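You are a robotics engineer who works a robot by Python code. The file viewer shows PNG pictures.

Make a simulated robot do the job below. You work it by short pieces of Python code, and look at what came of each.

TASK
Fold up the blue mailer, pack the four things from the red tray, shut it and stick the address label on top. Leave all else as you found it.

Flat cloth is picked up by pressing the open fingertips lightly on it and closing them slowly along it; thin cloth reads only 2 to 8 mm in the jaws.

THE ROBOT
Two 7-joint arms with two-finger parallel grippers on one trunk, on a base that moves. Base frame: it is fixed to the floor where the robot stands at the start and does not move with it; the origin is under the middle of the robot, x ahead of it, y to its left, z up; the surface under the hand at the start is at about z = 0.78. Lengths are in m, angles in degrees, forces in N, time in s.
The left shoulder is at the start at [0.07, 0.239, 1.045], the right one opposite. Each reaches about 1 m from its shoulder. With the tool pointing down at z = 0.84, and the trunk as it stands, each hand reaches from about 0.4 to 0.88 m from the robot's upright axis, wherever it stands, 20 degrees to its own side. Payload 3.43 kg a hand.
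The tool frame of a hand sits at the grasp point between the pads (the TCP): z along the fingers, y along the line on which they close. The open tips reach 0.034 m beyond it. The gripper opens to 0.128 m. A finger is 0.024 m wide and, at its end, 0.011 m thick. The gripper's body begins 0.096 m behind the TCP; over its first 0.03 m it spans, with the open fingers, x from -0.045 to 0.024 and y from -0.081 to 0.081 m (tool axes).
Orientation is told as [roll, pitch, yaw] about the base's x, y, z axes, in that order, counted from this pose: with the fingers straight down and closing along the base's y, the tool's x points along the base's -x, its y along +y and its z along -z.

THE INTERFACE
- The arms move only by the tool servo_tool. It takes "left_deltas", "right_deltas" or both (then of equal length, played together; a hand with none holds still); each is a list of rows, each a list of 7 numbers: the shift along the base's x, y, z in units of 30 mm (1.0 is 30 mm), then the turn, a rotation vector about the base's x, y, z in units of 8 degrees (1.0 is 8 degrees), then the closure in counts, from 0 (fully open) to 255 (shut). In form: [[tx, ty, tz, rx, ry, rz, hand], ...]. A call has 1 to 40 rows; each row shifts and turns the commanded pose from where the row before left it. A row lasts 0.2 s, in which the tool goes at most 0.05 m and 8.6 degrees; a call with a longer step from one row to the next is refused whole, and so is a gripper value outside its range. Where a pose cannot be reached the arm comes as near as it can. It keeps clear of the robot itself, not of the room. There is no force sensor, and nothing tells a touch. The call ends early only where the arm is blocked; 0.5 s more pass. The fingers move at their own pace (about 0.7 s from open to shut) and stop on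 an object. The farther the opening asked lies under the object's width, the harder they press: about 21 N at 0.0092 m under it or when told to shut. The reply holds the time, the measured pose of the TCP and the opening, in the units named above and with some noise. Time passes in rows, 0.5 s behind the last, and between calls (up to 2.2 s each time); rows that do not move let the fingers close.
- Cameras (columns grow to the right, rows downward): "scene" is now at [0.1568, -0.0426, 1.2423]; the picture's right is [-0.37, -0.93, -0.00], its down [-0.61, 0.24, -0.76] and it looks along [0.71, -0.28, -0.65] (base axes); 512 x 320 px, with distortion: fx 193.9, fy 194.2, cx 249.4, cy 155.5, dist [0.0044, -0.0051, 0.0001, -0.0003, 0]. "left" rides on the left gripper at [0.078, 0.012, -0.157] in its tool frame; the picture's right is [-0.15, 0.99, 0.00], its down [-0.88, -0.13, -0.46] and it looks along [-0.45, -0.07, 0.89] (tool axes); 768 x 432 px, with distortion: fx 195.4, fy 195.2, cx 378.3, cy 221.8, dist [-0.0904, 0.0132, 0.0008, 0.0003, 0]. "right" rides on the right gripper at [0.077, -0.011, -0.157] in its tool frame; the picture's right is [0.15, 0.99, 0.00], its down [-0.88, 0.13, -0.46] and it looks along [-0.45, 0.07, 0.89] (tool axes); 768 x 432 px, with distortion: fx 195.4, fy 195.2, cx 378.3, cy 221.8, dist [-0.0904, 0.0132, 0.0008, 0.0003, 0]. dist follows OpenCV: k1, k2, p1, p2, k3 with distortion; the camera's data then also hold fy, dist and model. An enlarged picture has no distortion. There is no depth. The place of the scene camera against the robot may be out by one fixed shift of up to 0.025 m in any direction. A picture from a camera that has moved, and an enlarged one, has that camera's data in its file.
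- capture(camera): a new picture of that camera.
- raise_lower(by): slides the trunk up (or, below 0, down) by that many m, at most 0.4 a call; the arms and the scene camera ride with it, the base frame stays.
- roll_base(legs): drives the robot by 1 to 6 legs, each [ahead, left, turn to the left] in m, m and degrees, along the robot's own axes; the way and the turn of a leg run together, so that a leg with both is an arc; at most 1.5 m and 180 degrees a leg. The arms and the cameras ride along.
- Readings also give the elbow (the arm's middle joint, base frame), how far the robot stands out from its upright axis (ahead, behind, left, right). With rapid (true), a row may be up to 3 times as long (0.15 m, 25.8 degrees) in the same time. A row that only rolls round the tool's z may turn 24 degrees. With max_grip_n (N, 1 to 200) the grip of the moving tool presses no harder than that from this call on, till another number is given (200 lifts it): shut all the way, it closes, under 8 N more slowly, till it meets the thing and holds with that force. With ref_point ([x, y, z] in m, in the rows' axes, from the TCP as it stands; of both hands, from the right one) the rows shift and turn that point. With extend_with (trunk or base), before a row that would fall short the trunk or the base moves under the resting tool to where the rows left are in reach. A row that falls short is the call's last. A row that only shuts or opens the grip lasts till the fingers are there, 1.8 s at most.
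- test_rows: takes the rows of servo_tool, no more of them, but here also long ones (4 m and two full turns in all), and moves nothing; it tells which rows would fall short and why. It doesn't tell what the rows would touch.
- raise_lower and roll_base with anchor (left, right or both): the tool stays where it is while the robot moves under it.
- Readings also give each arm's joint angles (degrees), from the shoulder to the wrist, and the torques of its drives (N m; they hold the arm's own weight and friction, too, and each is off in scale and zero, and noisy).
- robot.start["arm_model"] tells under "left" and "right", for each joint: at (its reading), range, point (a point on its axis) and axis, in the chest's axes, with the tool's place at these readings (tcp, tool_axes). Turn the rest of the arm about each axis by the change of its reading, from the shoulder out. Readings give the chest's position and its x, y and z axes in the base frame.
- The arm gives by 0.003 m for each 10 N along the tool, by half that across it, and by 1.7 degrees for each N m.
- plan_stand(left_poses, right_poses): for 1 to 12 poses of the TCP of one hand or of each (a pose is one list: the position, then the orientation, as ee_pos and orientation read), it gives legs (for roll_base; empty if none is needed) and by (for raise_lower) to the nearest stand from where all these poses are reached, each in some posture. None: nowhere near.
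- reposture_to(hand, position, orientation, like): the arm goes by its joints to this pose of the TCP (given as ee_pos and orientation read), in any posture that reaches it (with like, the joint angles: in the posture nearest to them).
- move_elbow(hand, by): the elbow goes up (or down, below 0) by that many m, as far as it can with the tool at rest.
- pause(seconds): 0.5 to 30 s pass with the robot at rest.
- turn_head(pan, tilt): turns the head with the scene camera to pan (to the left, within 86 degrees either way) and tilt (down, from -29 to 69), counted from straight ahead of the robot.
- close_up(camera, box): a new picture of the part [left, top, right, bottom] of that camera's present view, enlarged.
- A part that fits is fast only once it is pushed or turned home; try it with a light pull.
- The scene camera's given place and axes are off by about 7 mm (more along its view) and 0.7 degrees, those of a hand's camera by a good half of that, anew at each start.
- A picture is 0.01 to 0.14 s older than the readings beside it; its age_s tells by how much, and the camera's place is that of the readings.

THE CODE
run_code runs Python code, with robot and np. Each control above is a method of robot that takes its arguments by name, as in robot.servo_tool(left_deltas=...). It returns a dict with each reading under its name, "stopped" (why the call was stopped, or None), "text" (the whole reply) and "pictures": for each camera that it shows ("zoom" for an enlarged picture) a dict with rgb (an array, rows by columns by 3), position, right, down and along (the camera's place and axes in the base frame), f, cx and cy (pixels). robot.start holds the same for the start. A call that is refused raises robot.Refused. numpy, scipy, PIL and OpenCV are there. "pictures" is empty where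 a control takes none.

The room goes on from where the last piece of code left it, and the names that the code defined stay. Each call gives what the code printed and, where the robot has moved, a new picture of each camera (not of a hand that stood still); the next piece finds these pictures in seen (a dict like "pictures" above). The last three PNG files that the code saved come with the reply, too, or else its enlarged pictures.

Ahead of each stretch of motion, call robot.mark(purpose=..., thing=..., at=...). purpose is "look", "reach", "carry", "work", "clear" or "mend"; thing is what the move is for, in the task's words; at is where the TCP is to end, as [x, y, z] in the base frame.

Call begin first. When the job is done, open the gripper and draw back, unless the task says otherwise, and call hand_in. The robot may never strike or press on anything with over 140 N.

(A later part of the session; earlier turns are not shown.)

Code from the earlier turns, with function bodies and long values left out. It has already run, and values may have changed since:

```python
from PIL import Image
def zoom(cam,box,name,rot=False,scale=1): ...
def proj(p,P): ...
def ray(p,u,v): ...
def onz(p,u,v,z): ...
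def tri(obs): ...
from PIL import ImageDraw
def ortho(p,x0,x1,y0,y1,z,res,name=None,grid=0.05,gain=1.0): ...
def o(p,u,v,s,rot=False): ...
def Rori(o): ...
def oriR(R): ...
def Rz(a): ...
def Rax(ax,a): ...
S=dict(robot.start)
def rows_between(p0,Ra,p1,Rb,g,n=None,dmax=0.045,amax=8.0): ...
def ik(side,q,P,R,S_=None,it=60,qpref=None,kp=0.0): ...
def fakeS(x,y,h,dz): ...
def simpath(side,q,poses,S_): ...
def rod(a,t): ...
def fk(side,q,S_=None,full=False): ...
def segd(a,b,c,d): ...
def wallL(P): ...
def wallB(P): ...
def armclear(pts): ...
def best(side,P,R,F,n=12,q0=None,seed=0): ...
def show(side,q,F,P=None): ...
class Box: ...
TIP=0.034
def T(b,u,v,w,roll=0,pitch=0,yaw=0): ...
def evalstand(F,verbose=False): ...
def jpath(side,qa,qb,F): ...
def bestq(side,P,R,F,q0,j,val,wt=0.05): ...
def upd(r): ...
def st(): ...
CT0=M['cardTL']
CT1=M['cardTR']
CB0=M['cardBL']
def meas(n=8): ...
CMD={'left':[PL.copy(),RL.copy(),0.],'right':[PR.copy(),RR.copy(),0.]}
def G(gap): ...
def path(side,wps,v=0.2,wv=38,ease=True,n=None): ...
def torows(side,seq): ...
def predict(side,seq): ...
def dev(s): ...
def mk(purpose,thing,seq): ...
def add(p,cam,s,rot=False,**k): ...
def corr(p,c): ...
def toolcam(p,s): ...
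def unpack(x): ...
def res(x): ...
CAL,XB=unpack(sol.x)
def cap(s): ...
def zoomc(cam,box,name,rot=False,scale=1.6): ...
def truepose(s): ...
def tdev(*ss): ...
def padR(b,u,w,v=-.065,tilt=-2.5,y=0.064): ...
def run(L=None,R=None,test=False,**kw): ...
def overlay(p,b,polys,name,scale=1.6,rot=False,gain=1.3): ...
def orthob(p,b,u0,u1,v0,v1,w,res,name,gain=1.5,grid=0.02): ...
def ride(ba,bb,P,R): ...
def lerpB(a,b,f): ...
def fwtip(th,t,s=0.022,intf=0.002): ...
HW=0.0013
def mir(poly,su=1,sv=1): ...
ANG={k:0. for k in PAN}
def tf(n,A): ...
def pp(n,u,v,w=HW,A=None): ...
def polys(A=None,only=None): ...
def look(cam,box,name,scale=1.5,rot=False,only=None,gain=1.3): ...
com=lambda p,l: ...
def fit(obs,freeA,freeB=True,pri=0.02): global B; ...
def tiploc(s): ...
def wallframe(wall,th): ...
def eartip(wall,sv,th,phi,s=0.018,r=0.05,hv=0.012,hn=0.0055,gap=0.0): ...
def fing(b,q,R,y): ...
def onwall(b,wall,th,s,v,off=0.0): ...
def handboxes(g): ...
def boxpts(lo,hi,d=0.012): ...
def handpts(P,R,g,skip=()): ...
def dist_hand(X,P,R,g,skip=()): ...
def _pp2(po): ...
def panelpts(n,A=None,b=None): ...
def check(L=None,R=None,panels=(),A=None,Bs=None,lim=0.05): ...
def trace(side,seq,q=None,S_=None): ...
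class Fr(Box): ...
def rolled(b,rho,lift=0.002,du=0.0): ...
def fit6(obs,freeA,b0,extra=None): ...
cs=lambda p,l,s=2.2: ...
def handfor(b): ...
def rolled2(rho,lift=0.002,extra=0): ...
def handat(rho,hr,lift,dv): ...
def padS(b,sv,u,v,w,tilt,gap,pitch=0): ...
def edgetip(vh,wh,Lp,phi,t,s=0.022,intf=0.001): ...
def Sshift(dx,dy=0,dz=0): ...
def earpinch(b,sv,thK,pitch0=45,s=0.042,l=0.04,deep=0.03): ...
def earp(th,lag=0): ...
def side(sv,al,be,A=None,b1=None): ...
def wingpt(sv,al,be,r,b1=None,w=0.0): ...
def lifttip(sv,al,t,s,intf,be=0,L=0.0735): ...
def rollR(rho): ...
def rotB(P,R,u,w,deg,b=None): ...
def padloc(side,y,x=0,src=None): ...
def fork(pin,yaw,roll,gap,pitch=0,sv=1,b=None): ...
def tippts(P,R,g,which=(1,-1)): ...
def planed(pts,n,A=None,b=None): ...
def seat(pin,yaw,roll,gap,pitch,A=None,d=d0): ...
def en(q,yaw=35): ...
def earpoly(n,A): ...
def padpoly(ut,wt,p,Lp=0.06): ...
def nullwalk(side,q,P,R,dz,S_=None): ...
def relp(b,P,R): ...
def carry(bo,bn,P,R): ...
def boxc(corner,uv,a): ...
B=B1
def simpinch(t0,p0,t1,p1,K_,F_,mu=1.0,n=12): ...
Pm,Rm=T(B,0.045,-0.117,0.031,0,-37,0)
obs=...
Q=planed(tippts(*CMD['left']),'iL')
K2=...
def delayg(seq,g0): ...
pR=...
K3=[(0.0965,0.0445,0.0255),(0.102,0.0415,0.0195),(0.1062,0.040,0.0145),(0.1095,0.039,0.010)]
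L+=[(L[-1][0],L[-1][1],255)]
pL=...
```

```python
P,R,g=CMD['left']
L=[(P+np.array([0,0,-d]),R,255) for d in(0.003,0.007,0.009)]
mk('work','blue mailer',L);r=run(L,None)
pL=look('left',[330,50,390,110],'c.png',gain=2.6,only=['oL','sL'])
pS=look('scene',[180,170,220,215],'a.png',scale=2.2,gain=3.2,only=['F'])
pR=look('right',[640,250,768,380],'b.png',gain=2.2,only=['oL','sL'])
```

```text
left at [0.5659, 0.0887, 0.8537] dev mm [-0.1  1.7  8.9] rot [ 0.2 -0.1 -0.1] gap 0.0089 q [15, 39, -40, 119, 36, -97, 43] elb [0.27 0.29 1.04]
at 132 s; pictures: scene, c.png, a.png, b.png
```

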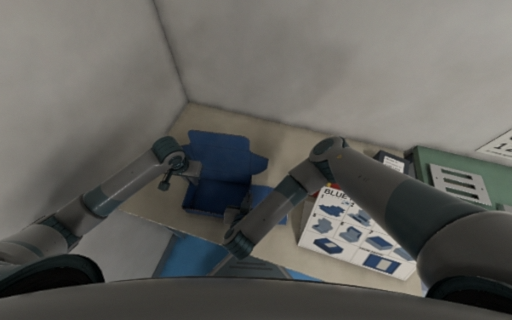

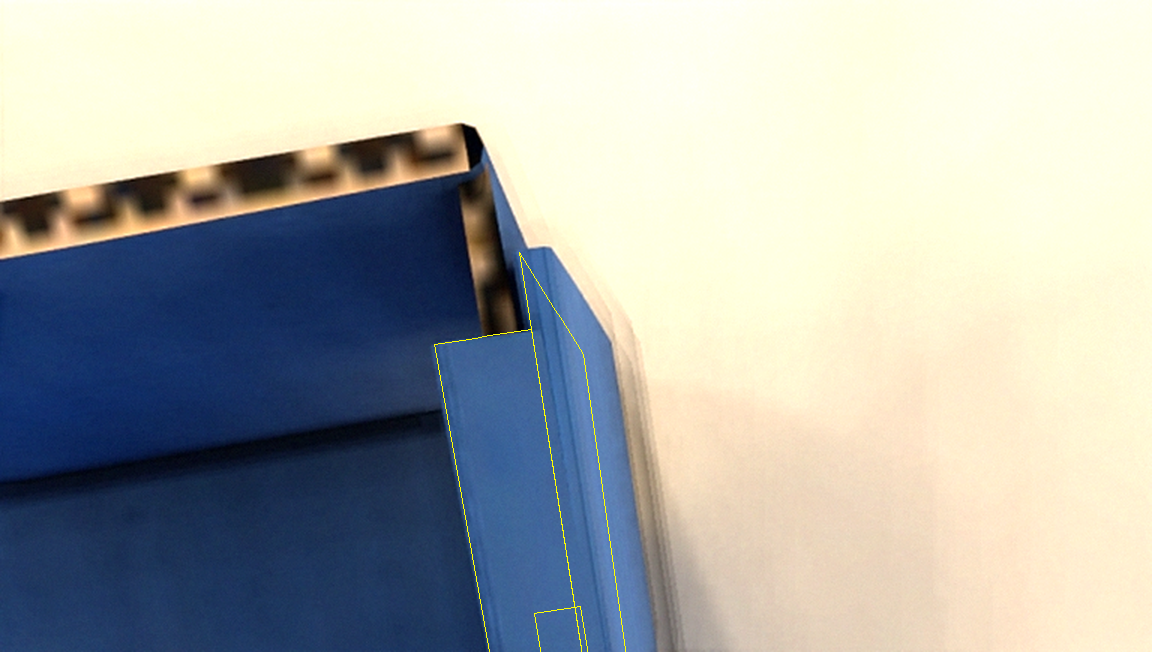

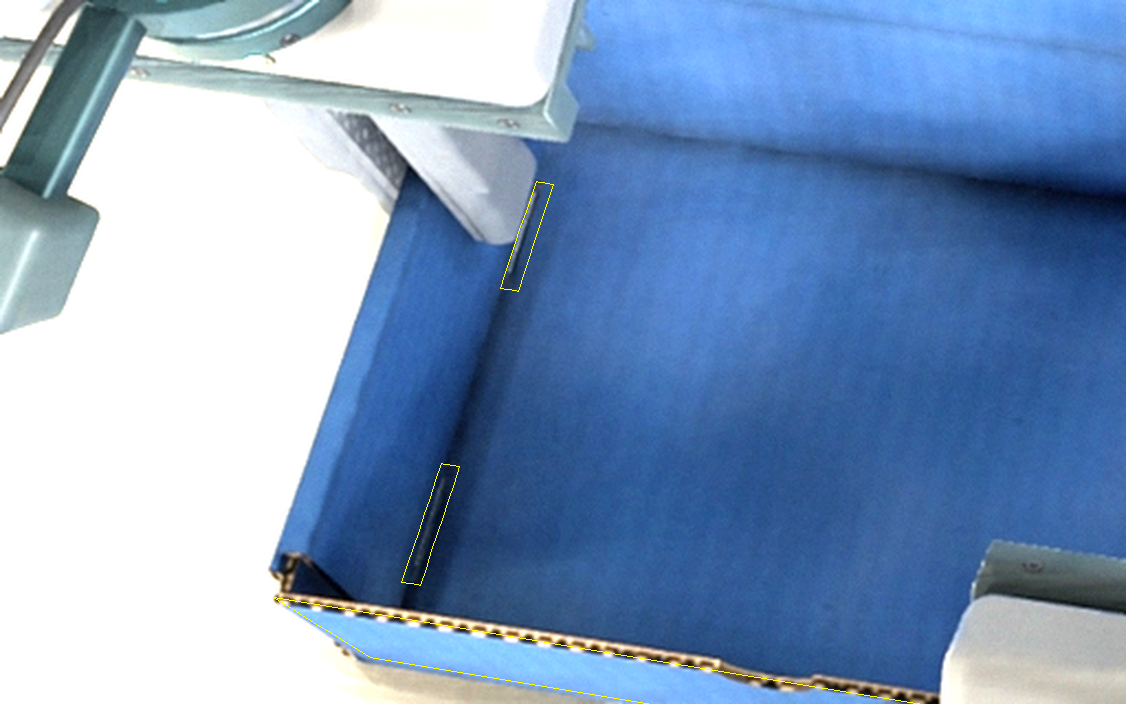

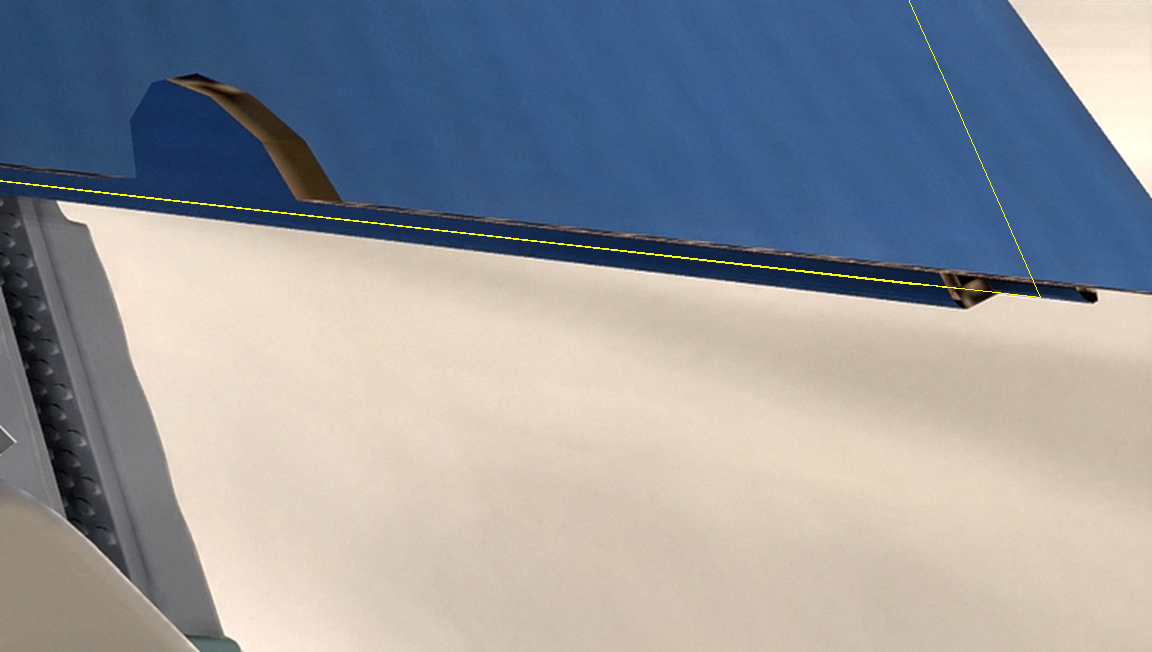

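```python
P,R,g=CMD['left']
L=[(P+np.array([0,0.001,-d]),R,255) for d in(0.004,0.007)]
mk('work','blue mailer',L);r=run(L,None)
pS=look('scene',[180,170,220,215],'a.png',scale=2.2,gain=3.2,only=['F'])
pR=look('right',[690,275,768,335],'b.png',gain=2.2,only=['oL','sL'])
```

```text
left at [0.5665, 0.0882, 0.846] dev mm [0.5 0.2 8.2] rot [ 0.3 -0.1 -0.2] gap 0.0091 q [15, 39, -40, 118, 36, -96, 42] elb [0.27 0.29 1.05]
at 133 s; pictures: scene, left, a.png, b.png
```

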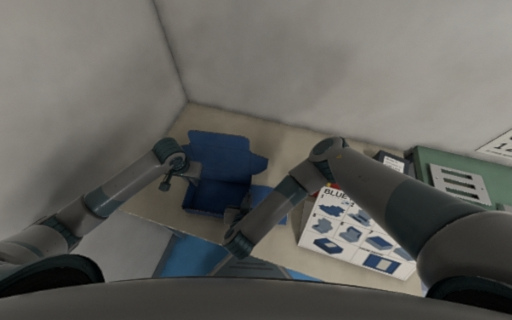

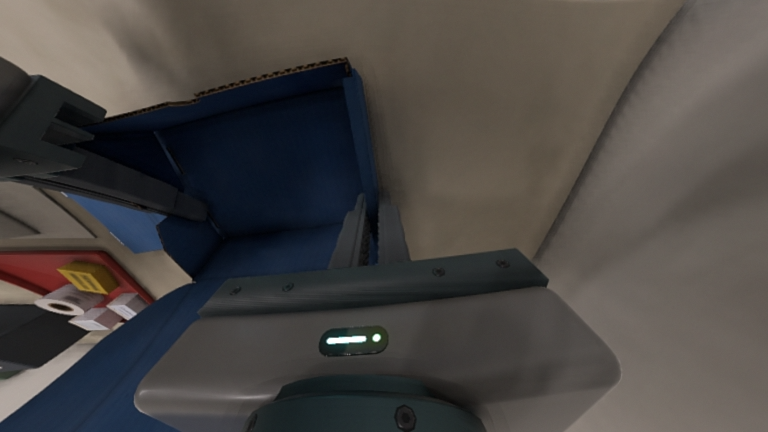

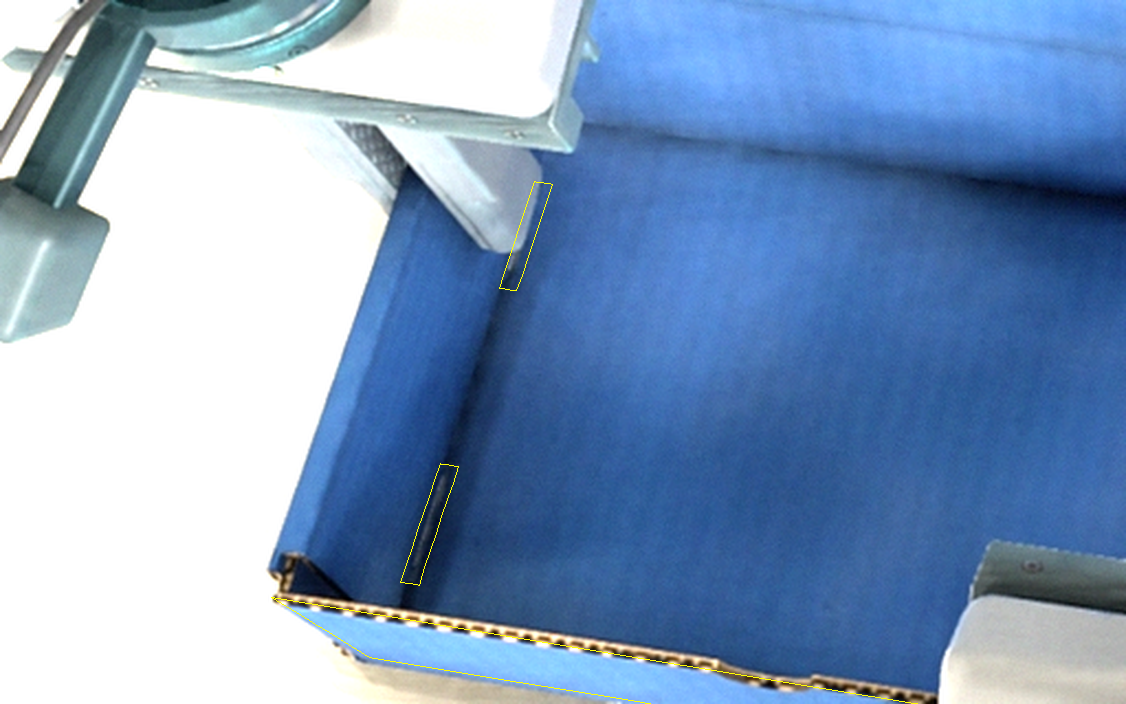

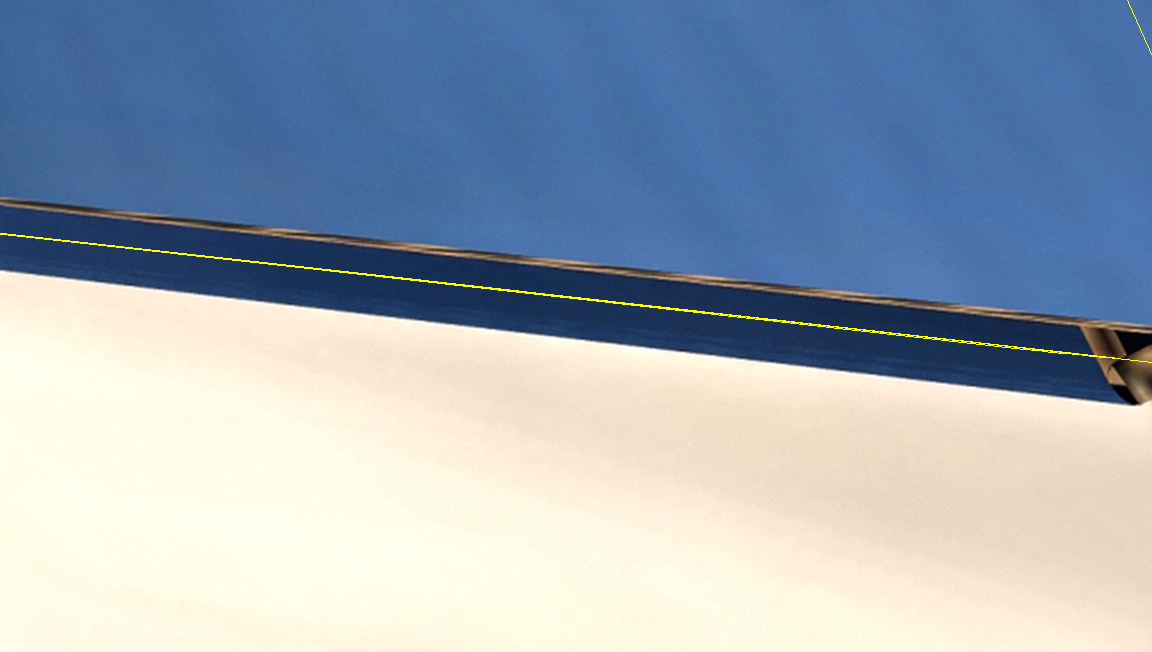

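```python
P,R,g=CMD['left']
P2=P+np.array([0,0,0.007])
L=[(P2,R,255),(P2,R,G(0.015)),(P2,R,G(0.022))]
mk('work','blue mailer',L);r=run(L,None)
pS=look('scene',[180,170,220,215],'a.png',scale=2.2,gain=3.2,only=['F'])
pL=look('left',[310,50,440,260],'c.png',gain=2.6,only=['base'])
pR=look('right',[640,250,768,380],'b.png',gain=2.2,only=['oL','sL'])
```

```text
left at [0.5668, 0.0873, 0.8445] dev mm [ 0.8 -0.7 -0.3] rot [-0.2 -0.  -0.1] gap 0.0223 q [15, 39, -40, 118, 36, -96, 42] elb [0.27 0.29 1.05]
at 134 s; pictures: scene, left, a.png, c.png, b.png
```

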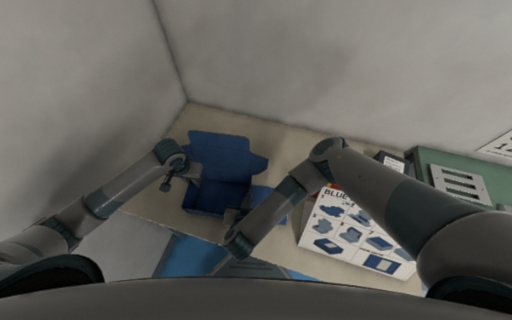

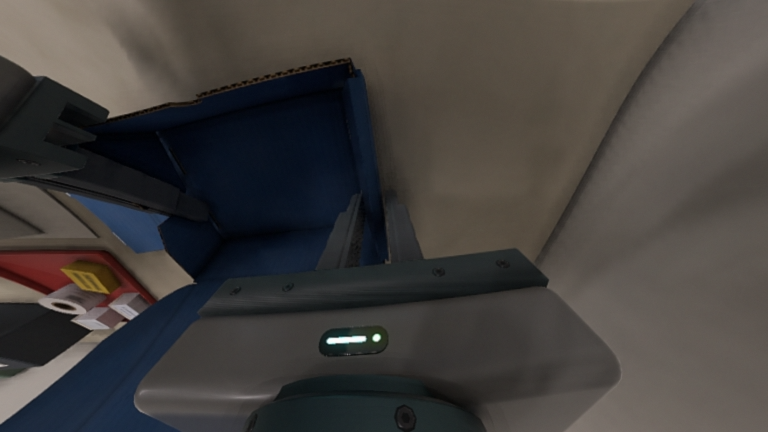

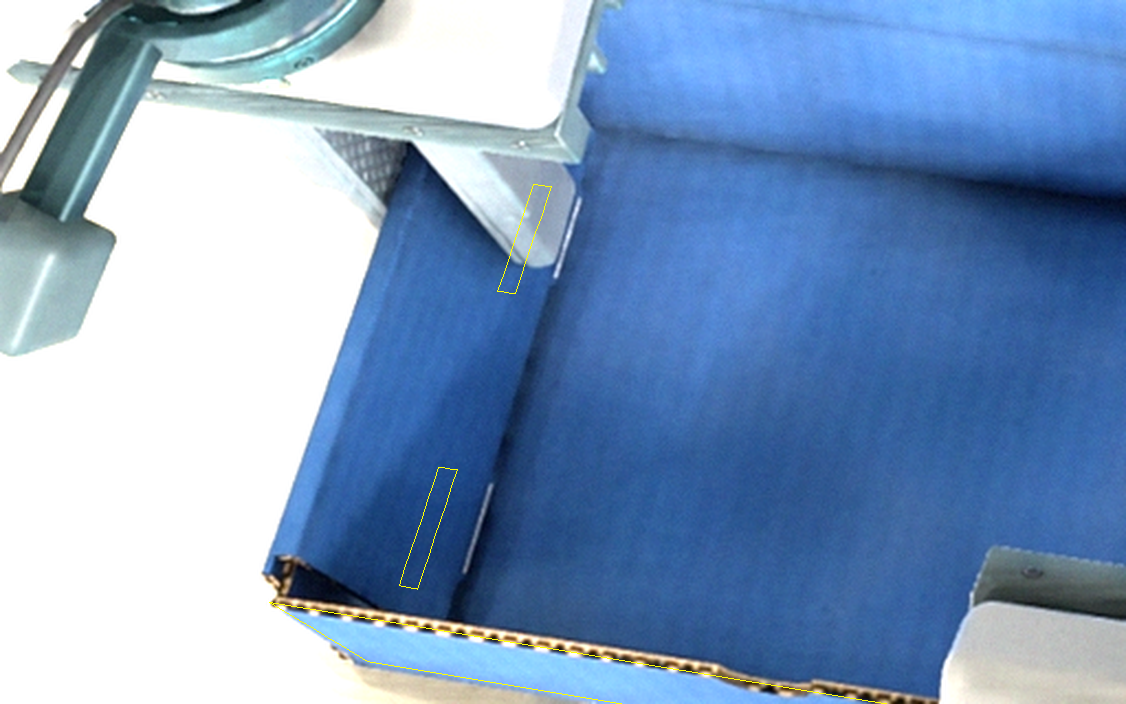

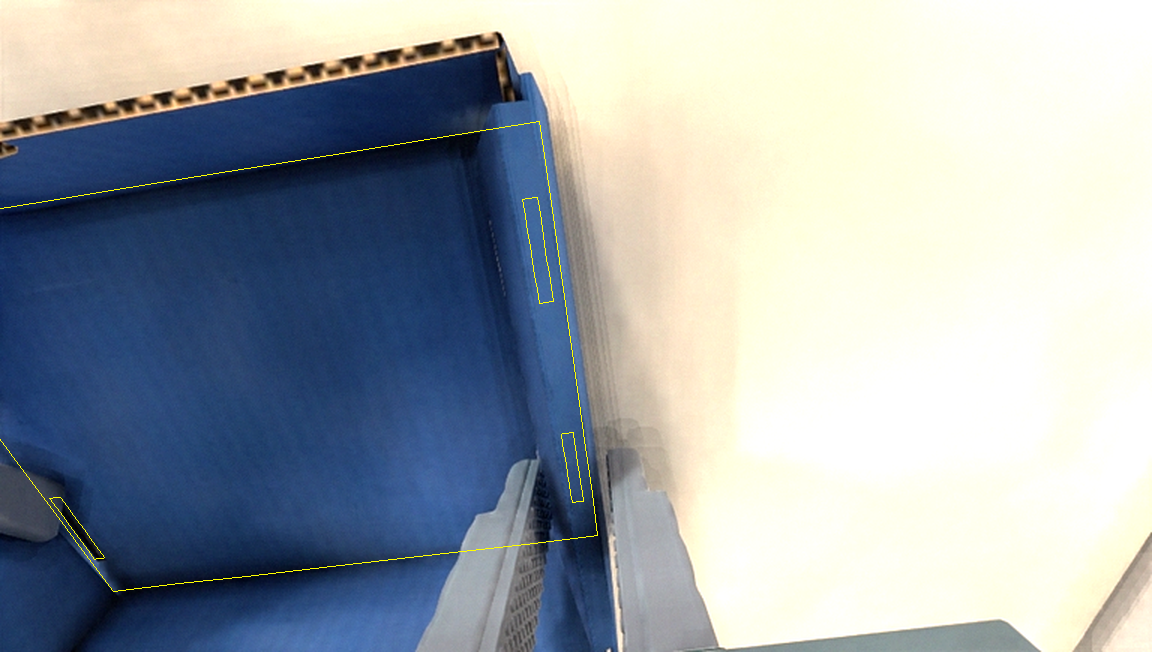

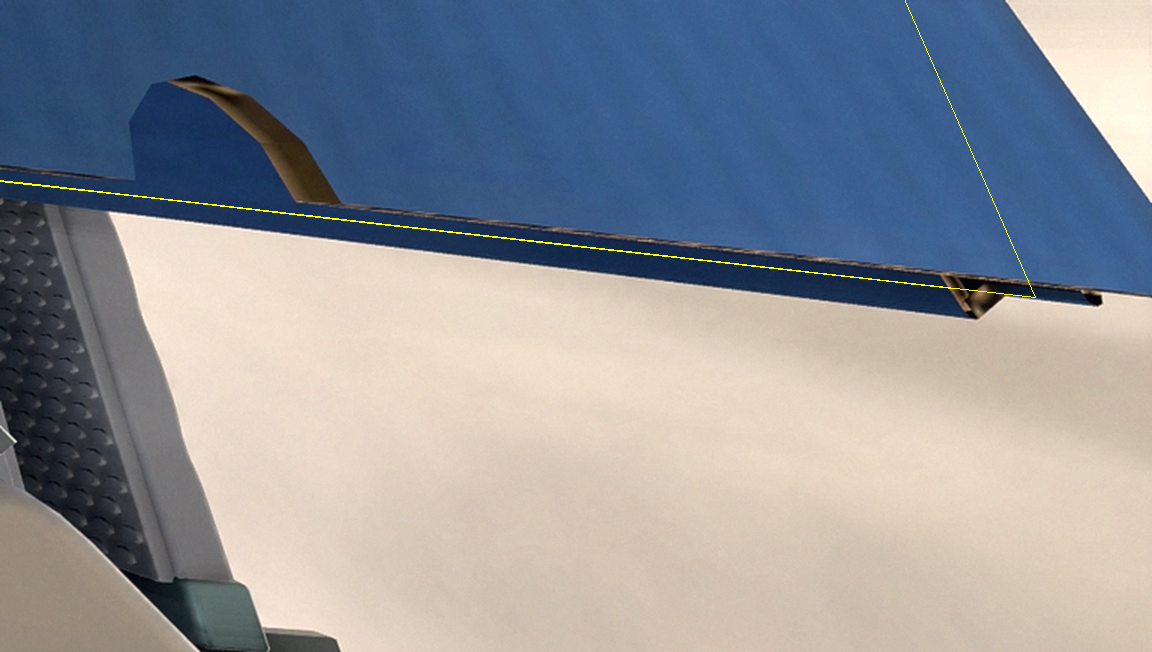

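```python
def palm(b,u,v,w,pitch,yaw=0):
    R=b.O(0,pitch,yaw);return b.P(u,v,w)-R@np.array([0.024,0,-0.096]),R
print(tiploc('left'),B.loc(CMD['left'][0]))
VL=B.loc(CMD['left'][0])[1]-0.0005
Pa,Ra=palm(B,-0.060,VL,0.088,-55,0.3);print(B.loc(Pa+Ra[:,2]*TIP))
t0=tiploc('left');t1=B.loc(Pa+Ra[:,2]*TIP)
L=path('left',[(*T(B,*(t0+(t1-t0)*f),0,-6-49*f,0.3),G(0.022)) for f in(0.25,0.5,0.75,1)],wv=36)
L[-2]=(L[-2][0],L[-2][1],G(0.016));L[-1]=(L[-1][0],L[-1][1],255);L.append(L[-1])
Pb,Rb=palm(B,-0.060,VL,0.068,-55,0.3)
check(L,None,panels=('F','K','lid','dL','base'));check([(*palm(B,-0.060,VL,0.077,-55,0.3),G(0.009))],None,panels=('F','K','base'))
run(L+[(Pb,Rb,255)],None,test=True)
q=trace('left',L[::2]+[(Pb,Rb,255)])
```

```text
[0.0353 0.1155 0.03  ] [0.03174083 0.11549908 0.06380918]
[0.06025541 0.11512474 0.03309444]
{'L-table(body)': (0.041, 8, ''), 'L-F': (0.025, 7, 'body'), 'L-K': (0.015, 7, 'tip'), 'L-lid': (0.036, 7, 'tip'), 'L-dL': (0.039, 8, 'tip'), 'L-base': (0.022, 6, 'tip')}
{'L-table(body)': (0.03, 0, ''), 'L-F': (0.016, 0, 'body'), 'L-K': (0.014, 0, 'tip'), 'L-base': (0.011, 0, 'tip')}
 pred left [-15.  38. -34. 117. -26. -43.  61.] elb [0.09 0.26 1.03] min wall,card [0.021 0.392] err 0.0
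10 rows: every row is in reach
0 [ 13  39 -40 119  32 -93  43] [0.258 0.291 1.043] [0.025 0.395] 0.0
1 [  5  42 -40 124  18 -80  46] [0.21  0.3   1.044] [0.021 0.396] 0.0
2 [ -3  43 -39 125   1 -66  50] [0.159 0.297 1.043] [0.029 0.397] 0.0
3 [-12  40 -36 121 -19 -50  57] [0.109 0.275 1.034] [0.056 0.396] 0.0
4 [-14  39 -35 120 -24 -46  59] [0.098 0.266 1.031] [0.066 0.395] 0.0
5 [-14  37 -34 116 -26 -43  60] [0.096 0.258 1.026] [0.075 0.392] 0.0
at 134 s; pictures: scene
```

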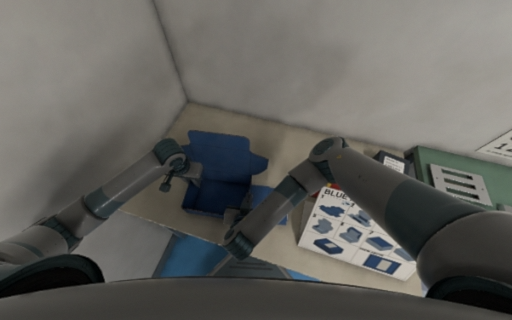

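```python
P,R,g=CMD['right']
Rr=[(P+np.array([-0.0005,0,-0.001])*f,R,g) for f in(1,2,2.5)]
mk('work','blue mailer',L);r=run(L[:3],Rr)
for s in('left','right'): print(np.round(armclear(fk(s,np.array(S[s+'_joint angles']),S,True)[2]),3))
```

```text
left at [0.5642, 0.0878, 0.8431] dev mm [-0.8 -0.   0.1] rot [-0.2 -0.2 -0.4] gap 0.0226 q [5, 42, -40, 125, 18, -80, 46] elb [0.21 0.3  1.05]
right at [0.5444, -0.1422, 0.8148] dev mm [-1.7  0.5 11.4] rot [0.1 0.6 0.3] gap 0.0026 q [52, 0, -129, 106, 5, -108, 134] elb [ 0.58 -0.38  1.09]
[0.019 0.399]
[ 0.469 -0.003]
at 136 s; pictures: scene, left
```

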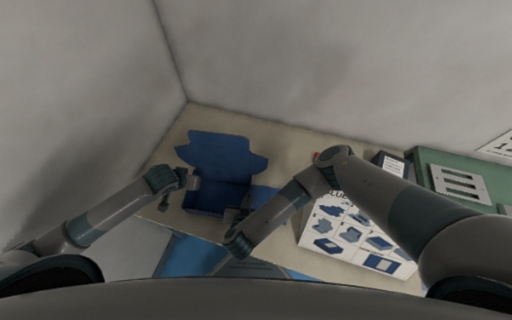

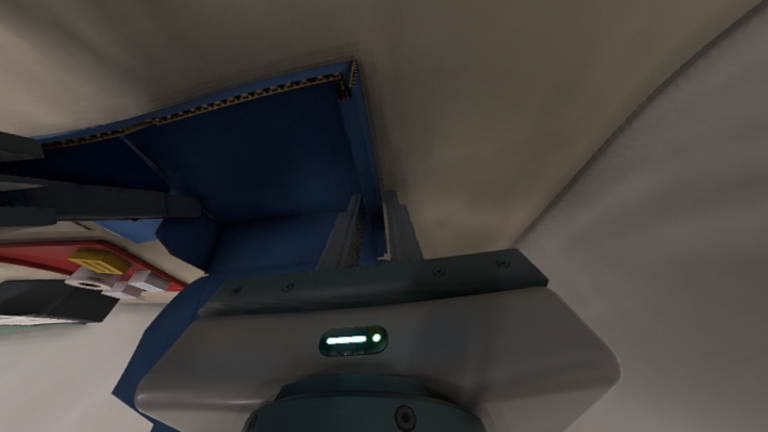

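```python
p=corr(robot.close_up(camera='scene',box=[270,140,450,290])['pictures']['zoom'],CAL['scene'])
im=Image.fromarray(p['rgb']).resize((int(p['rgb'].shape[1]*2.2),int(p['rgb'].shape[0]*2.2)),Image.LANCZOS);D=ImageDraw.Draw(im)
for X in(CT0,CT1,CB0):
    x,y=(proj(p,np.array([X]))[0]+.5)*2.2;D.ellipse([x-4,y-4,x+4,y+4],outline=(255,0,0))
im.save('a.png')
pts=fk('right',np.array(S['right_joint angles']),S,True)[2];print(pts.round(3))
pr=look('right',[0,60,260,300],'b.png',only=['base'])
```

```text
[[ 0.251 -0.374  1.375]
 [ 0.262 -0.449  1.375]
 [ 0.362 -0.435  1.295]
 [ 0.579 -0.379  1.093]
 [ 0.524 -0.299  1.037]
 [ 0.365 -0.149  0.969]
 [ 0.407 -0.147  0.933]]
at 136 s; pictures: a.png, b.png
```

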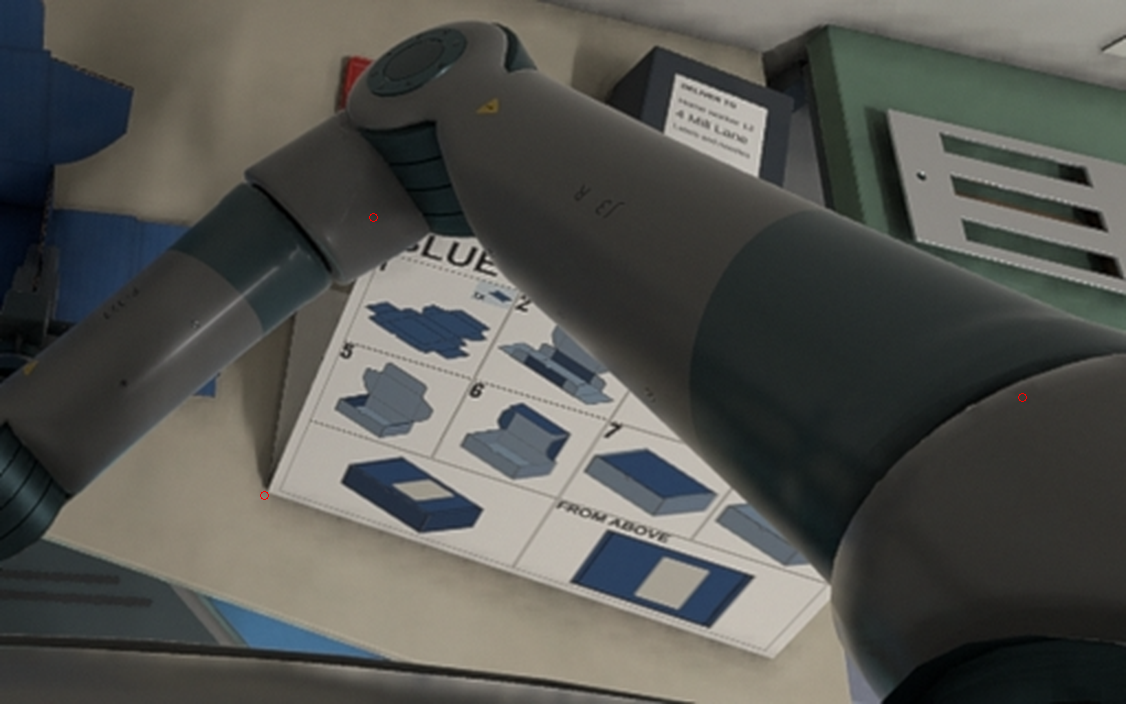

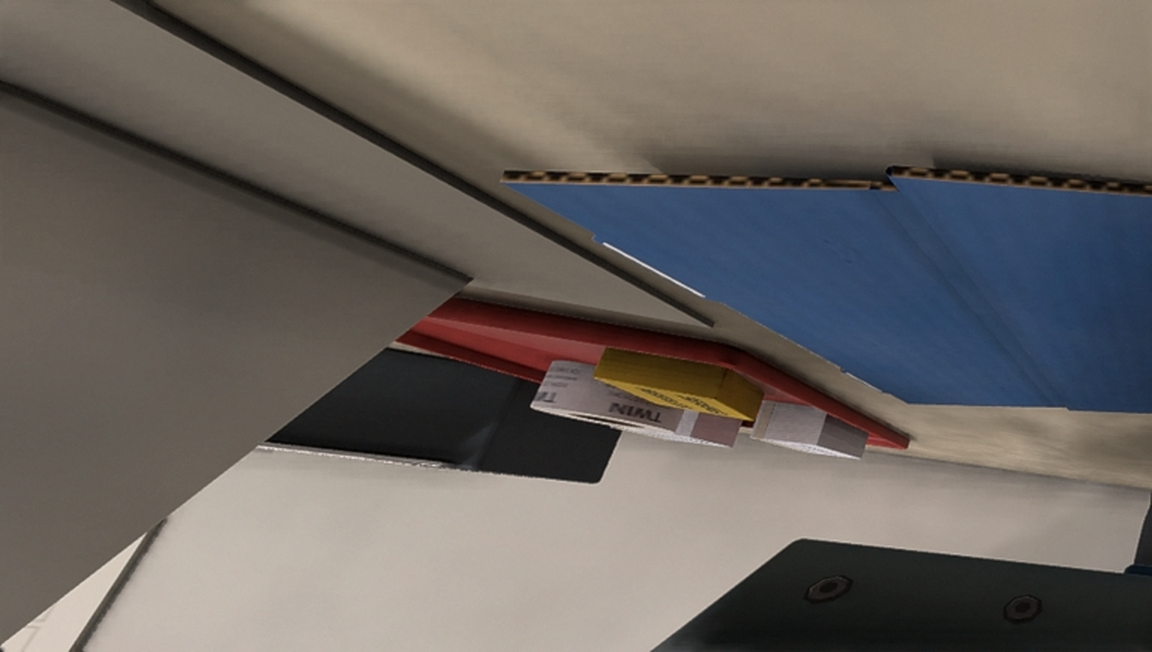

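```python
r=run(L[3:],None)
print(np.round(armclear(fk('left',np.array(S['left_joint angles']),S,True)[2]),3))
pL=look('left',[300,130,460,330],'c.png',gain=2.4,only=['base','oL','sL','iL'])
pR=look('right',[600,150,768,400],'b.png',gain=2.2,only=['oL','sL'])
```

```text
left at [0.5672, 0.0881, 0.8329] dev mm [ 0.5  0.5 -0.7] rot [0.1 1.  0.1] gap 0.009 q [-14, 39, -34, 121, -22, -47, 58] elb [0.1  0.27 1.03]
[0.062 0.398]
at 137 s; pictures: scene, left, c.png, b.png
```

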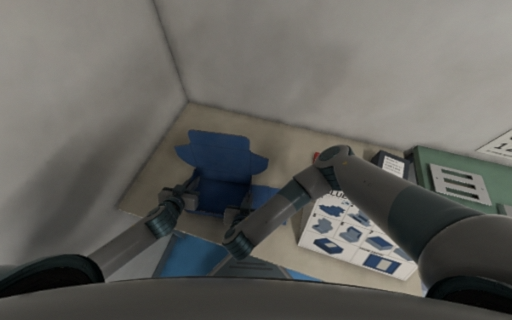

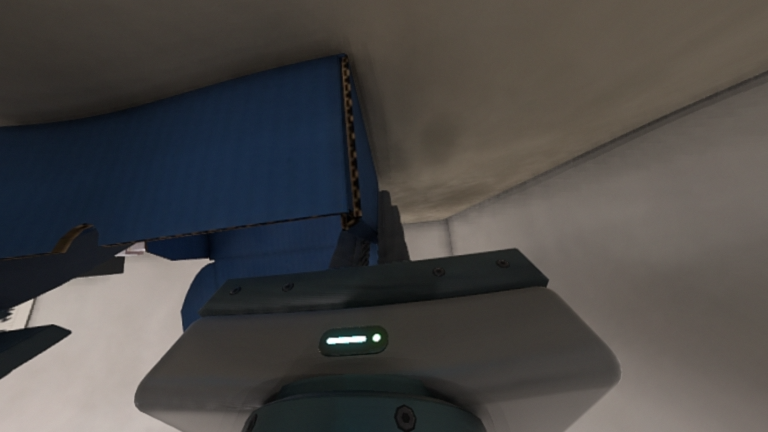

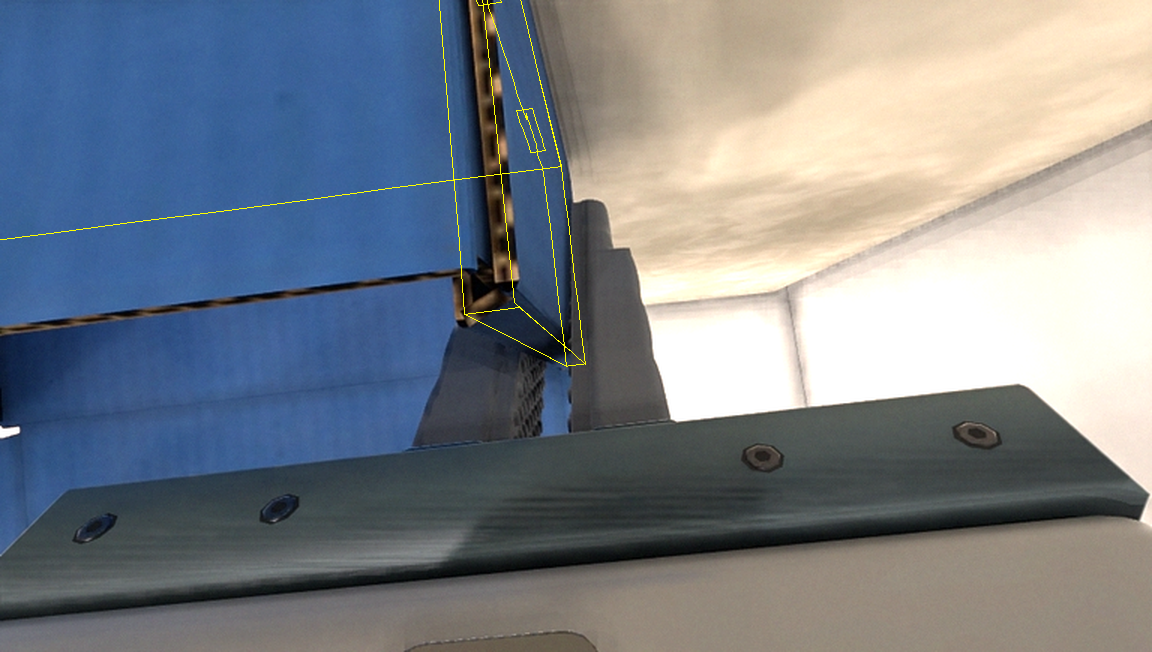

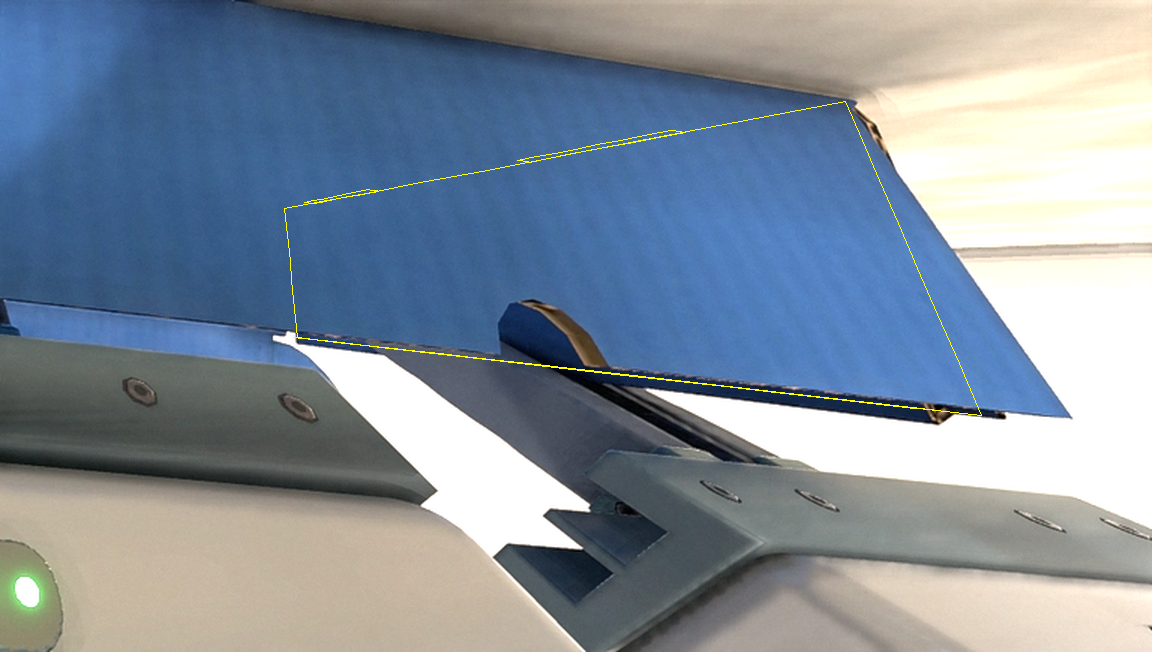

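```python
L=[(*palm(B,-0.060,VL,w,-55,0.3),255) for w in(0.084,0.078,0.072,0.068,0.067)]
mk('work','blue mailer',L);r=run(L,None)
Pm=np.array(S['left_ee_pos']);Rm=Rori(*S['left_orientation']) if True else None
print(B.loc(Pm+Rm@np.array([0.024,0,-0.096])))
pL=look('left',[310,170,400,260],'c.png',gain=2.4,only=['base'])
pR=look('right',[660,280,768,400],'b.png',gain=2.2,only=['base'])
```

```text
left at [0.5656, 0.0895, 0.8233] dev mm [-1.1  1.9 10.7] rot [ 0.3 -0.4 -0.1] gap 0.0092 q [-15, 38, -34, 118, -25, -44, 59] elb [0.09 0.26 1.03]
Traceback (most recent call last):
  File "code114", line 3, in <module>
    Pm=np.array(S['left_ee_pos']);Rm=Rori(*S['left_orientation']) if True else None
                                     ~~~~^^^^^^^^^^^^^^^^^^^^^^^^
TypeError: Rori() takes 1 positional argument but 3 were given
at 138 s; pictures: scene, left
```

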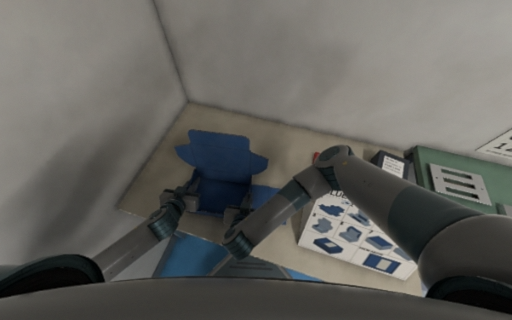

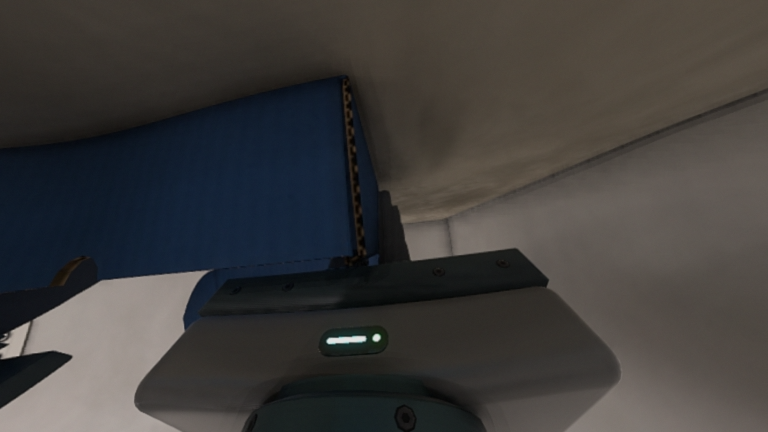

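```python
def meas(s): return np.array(S[s+'_ee_pos']),Rori(S[s+'_orientation'])
Pm,Rm=meas('left');print(B.loc(Pm+Rm@np.array([0.024,0,-0.096])))
pL=look('left',[320,230,390,290],'c.png',gain=3,only=['base'])
pR=look('right',[680,290,768,380],'b.png',gain=2.4,only=['base'])
pS=look('scene',[180,170,220,215],'a.png',scale=2.2,gain=3.5,only=['F'])
```

```text
[-0.06124415  0.11685092  0.07705764]
at 138 s; pictures: c.png, b.png, a.png
```

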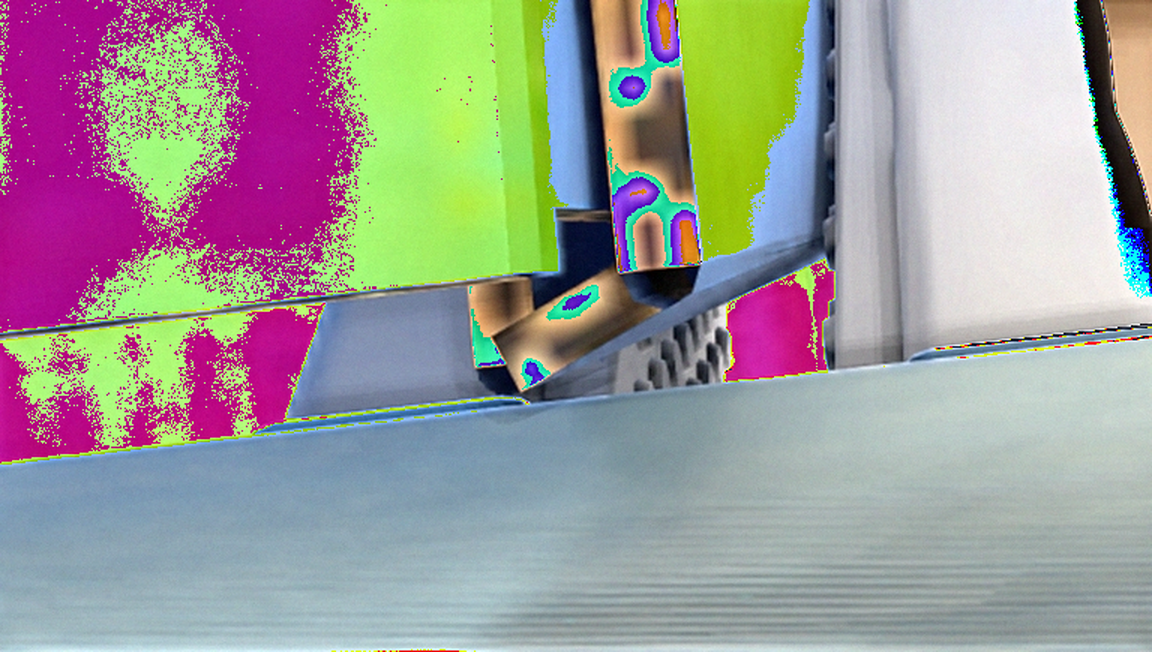

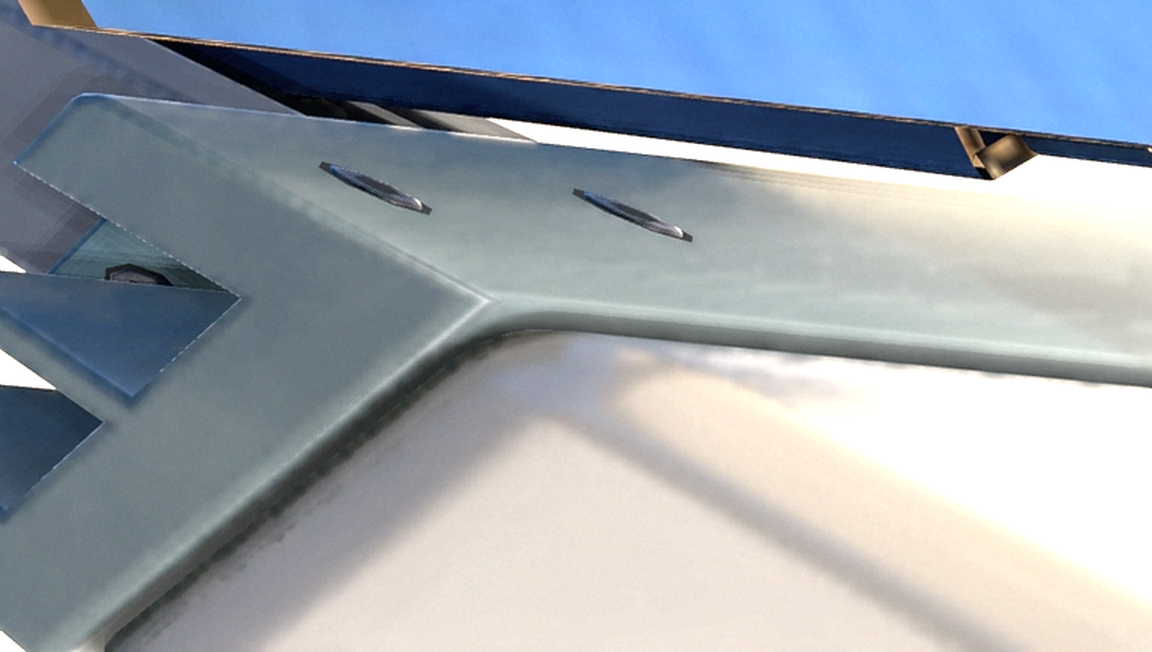

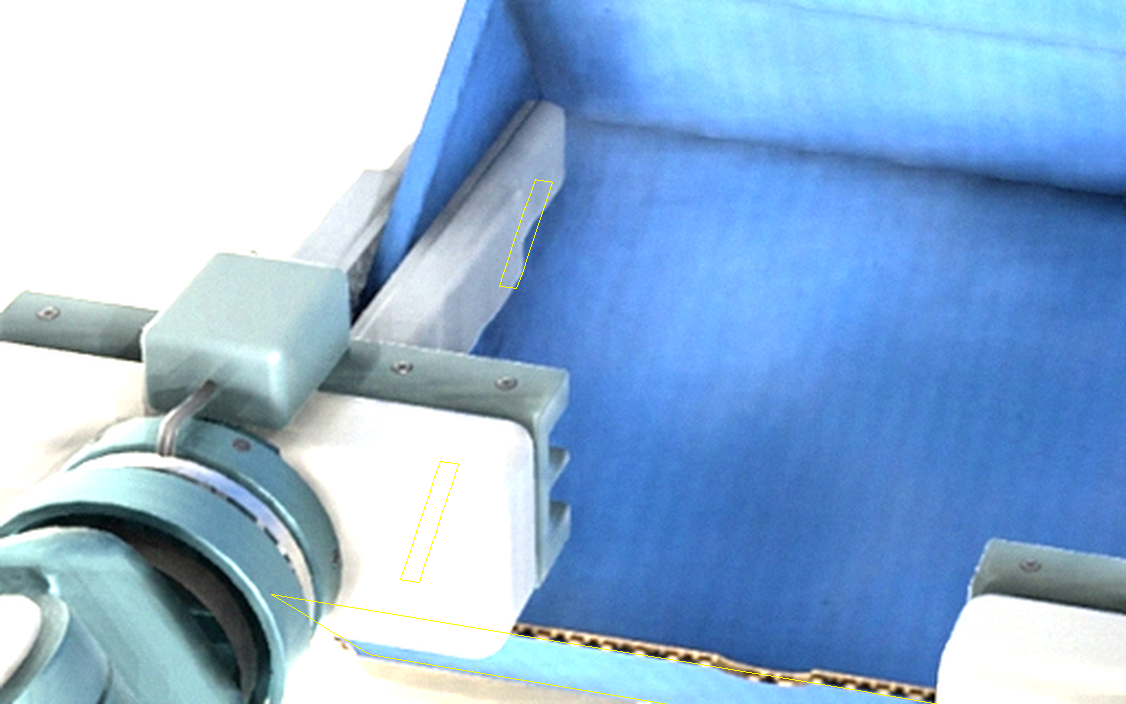

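```python
L=[(*palm(B,-0.060,VL+0.001,w,-55,0.3),255) for w in(0.064,0.060,0.057)]
r=run(L,None)
Pm,Rm=meas('left');print(B.loc(Pm+Rm@np.array([0.024,0,-0.096])))
pL=look('left',[320,235,390,295],'c.png',gain=2.5,only=['base'])
pR=look('right',[680,290,768,380],'b.png',gain=2.4,only=['base'])
```

```text
left at [0.5649, 0.0893, 0.8175] dev mm [-1.7  0.7 14.9] rot [0.3 2.  0.1] gap 0.0093 q [-14, 38, -35, 118, -22, -46, 58] elb [0.1  0.26 1.03]
[-0.06041351  0.116343    0.0751062 ]
at 139 s; pictures: scene, left, c.png, b.png
```

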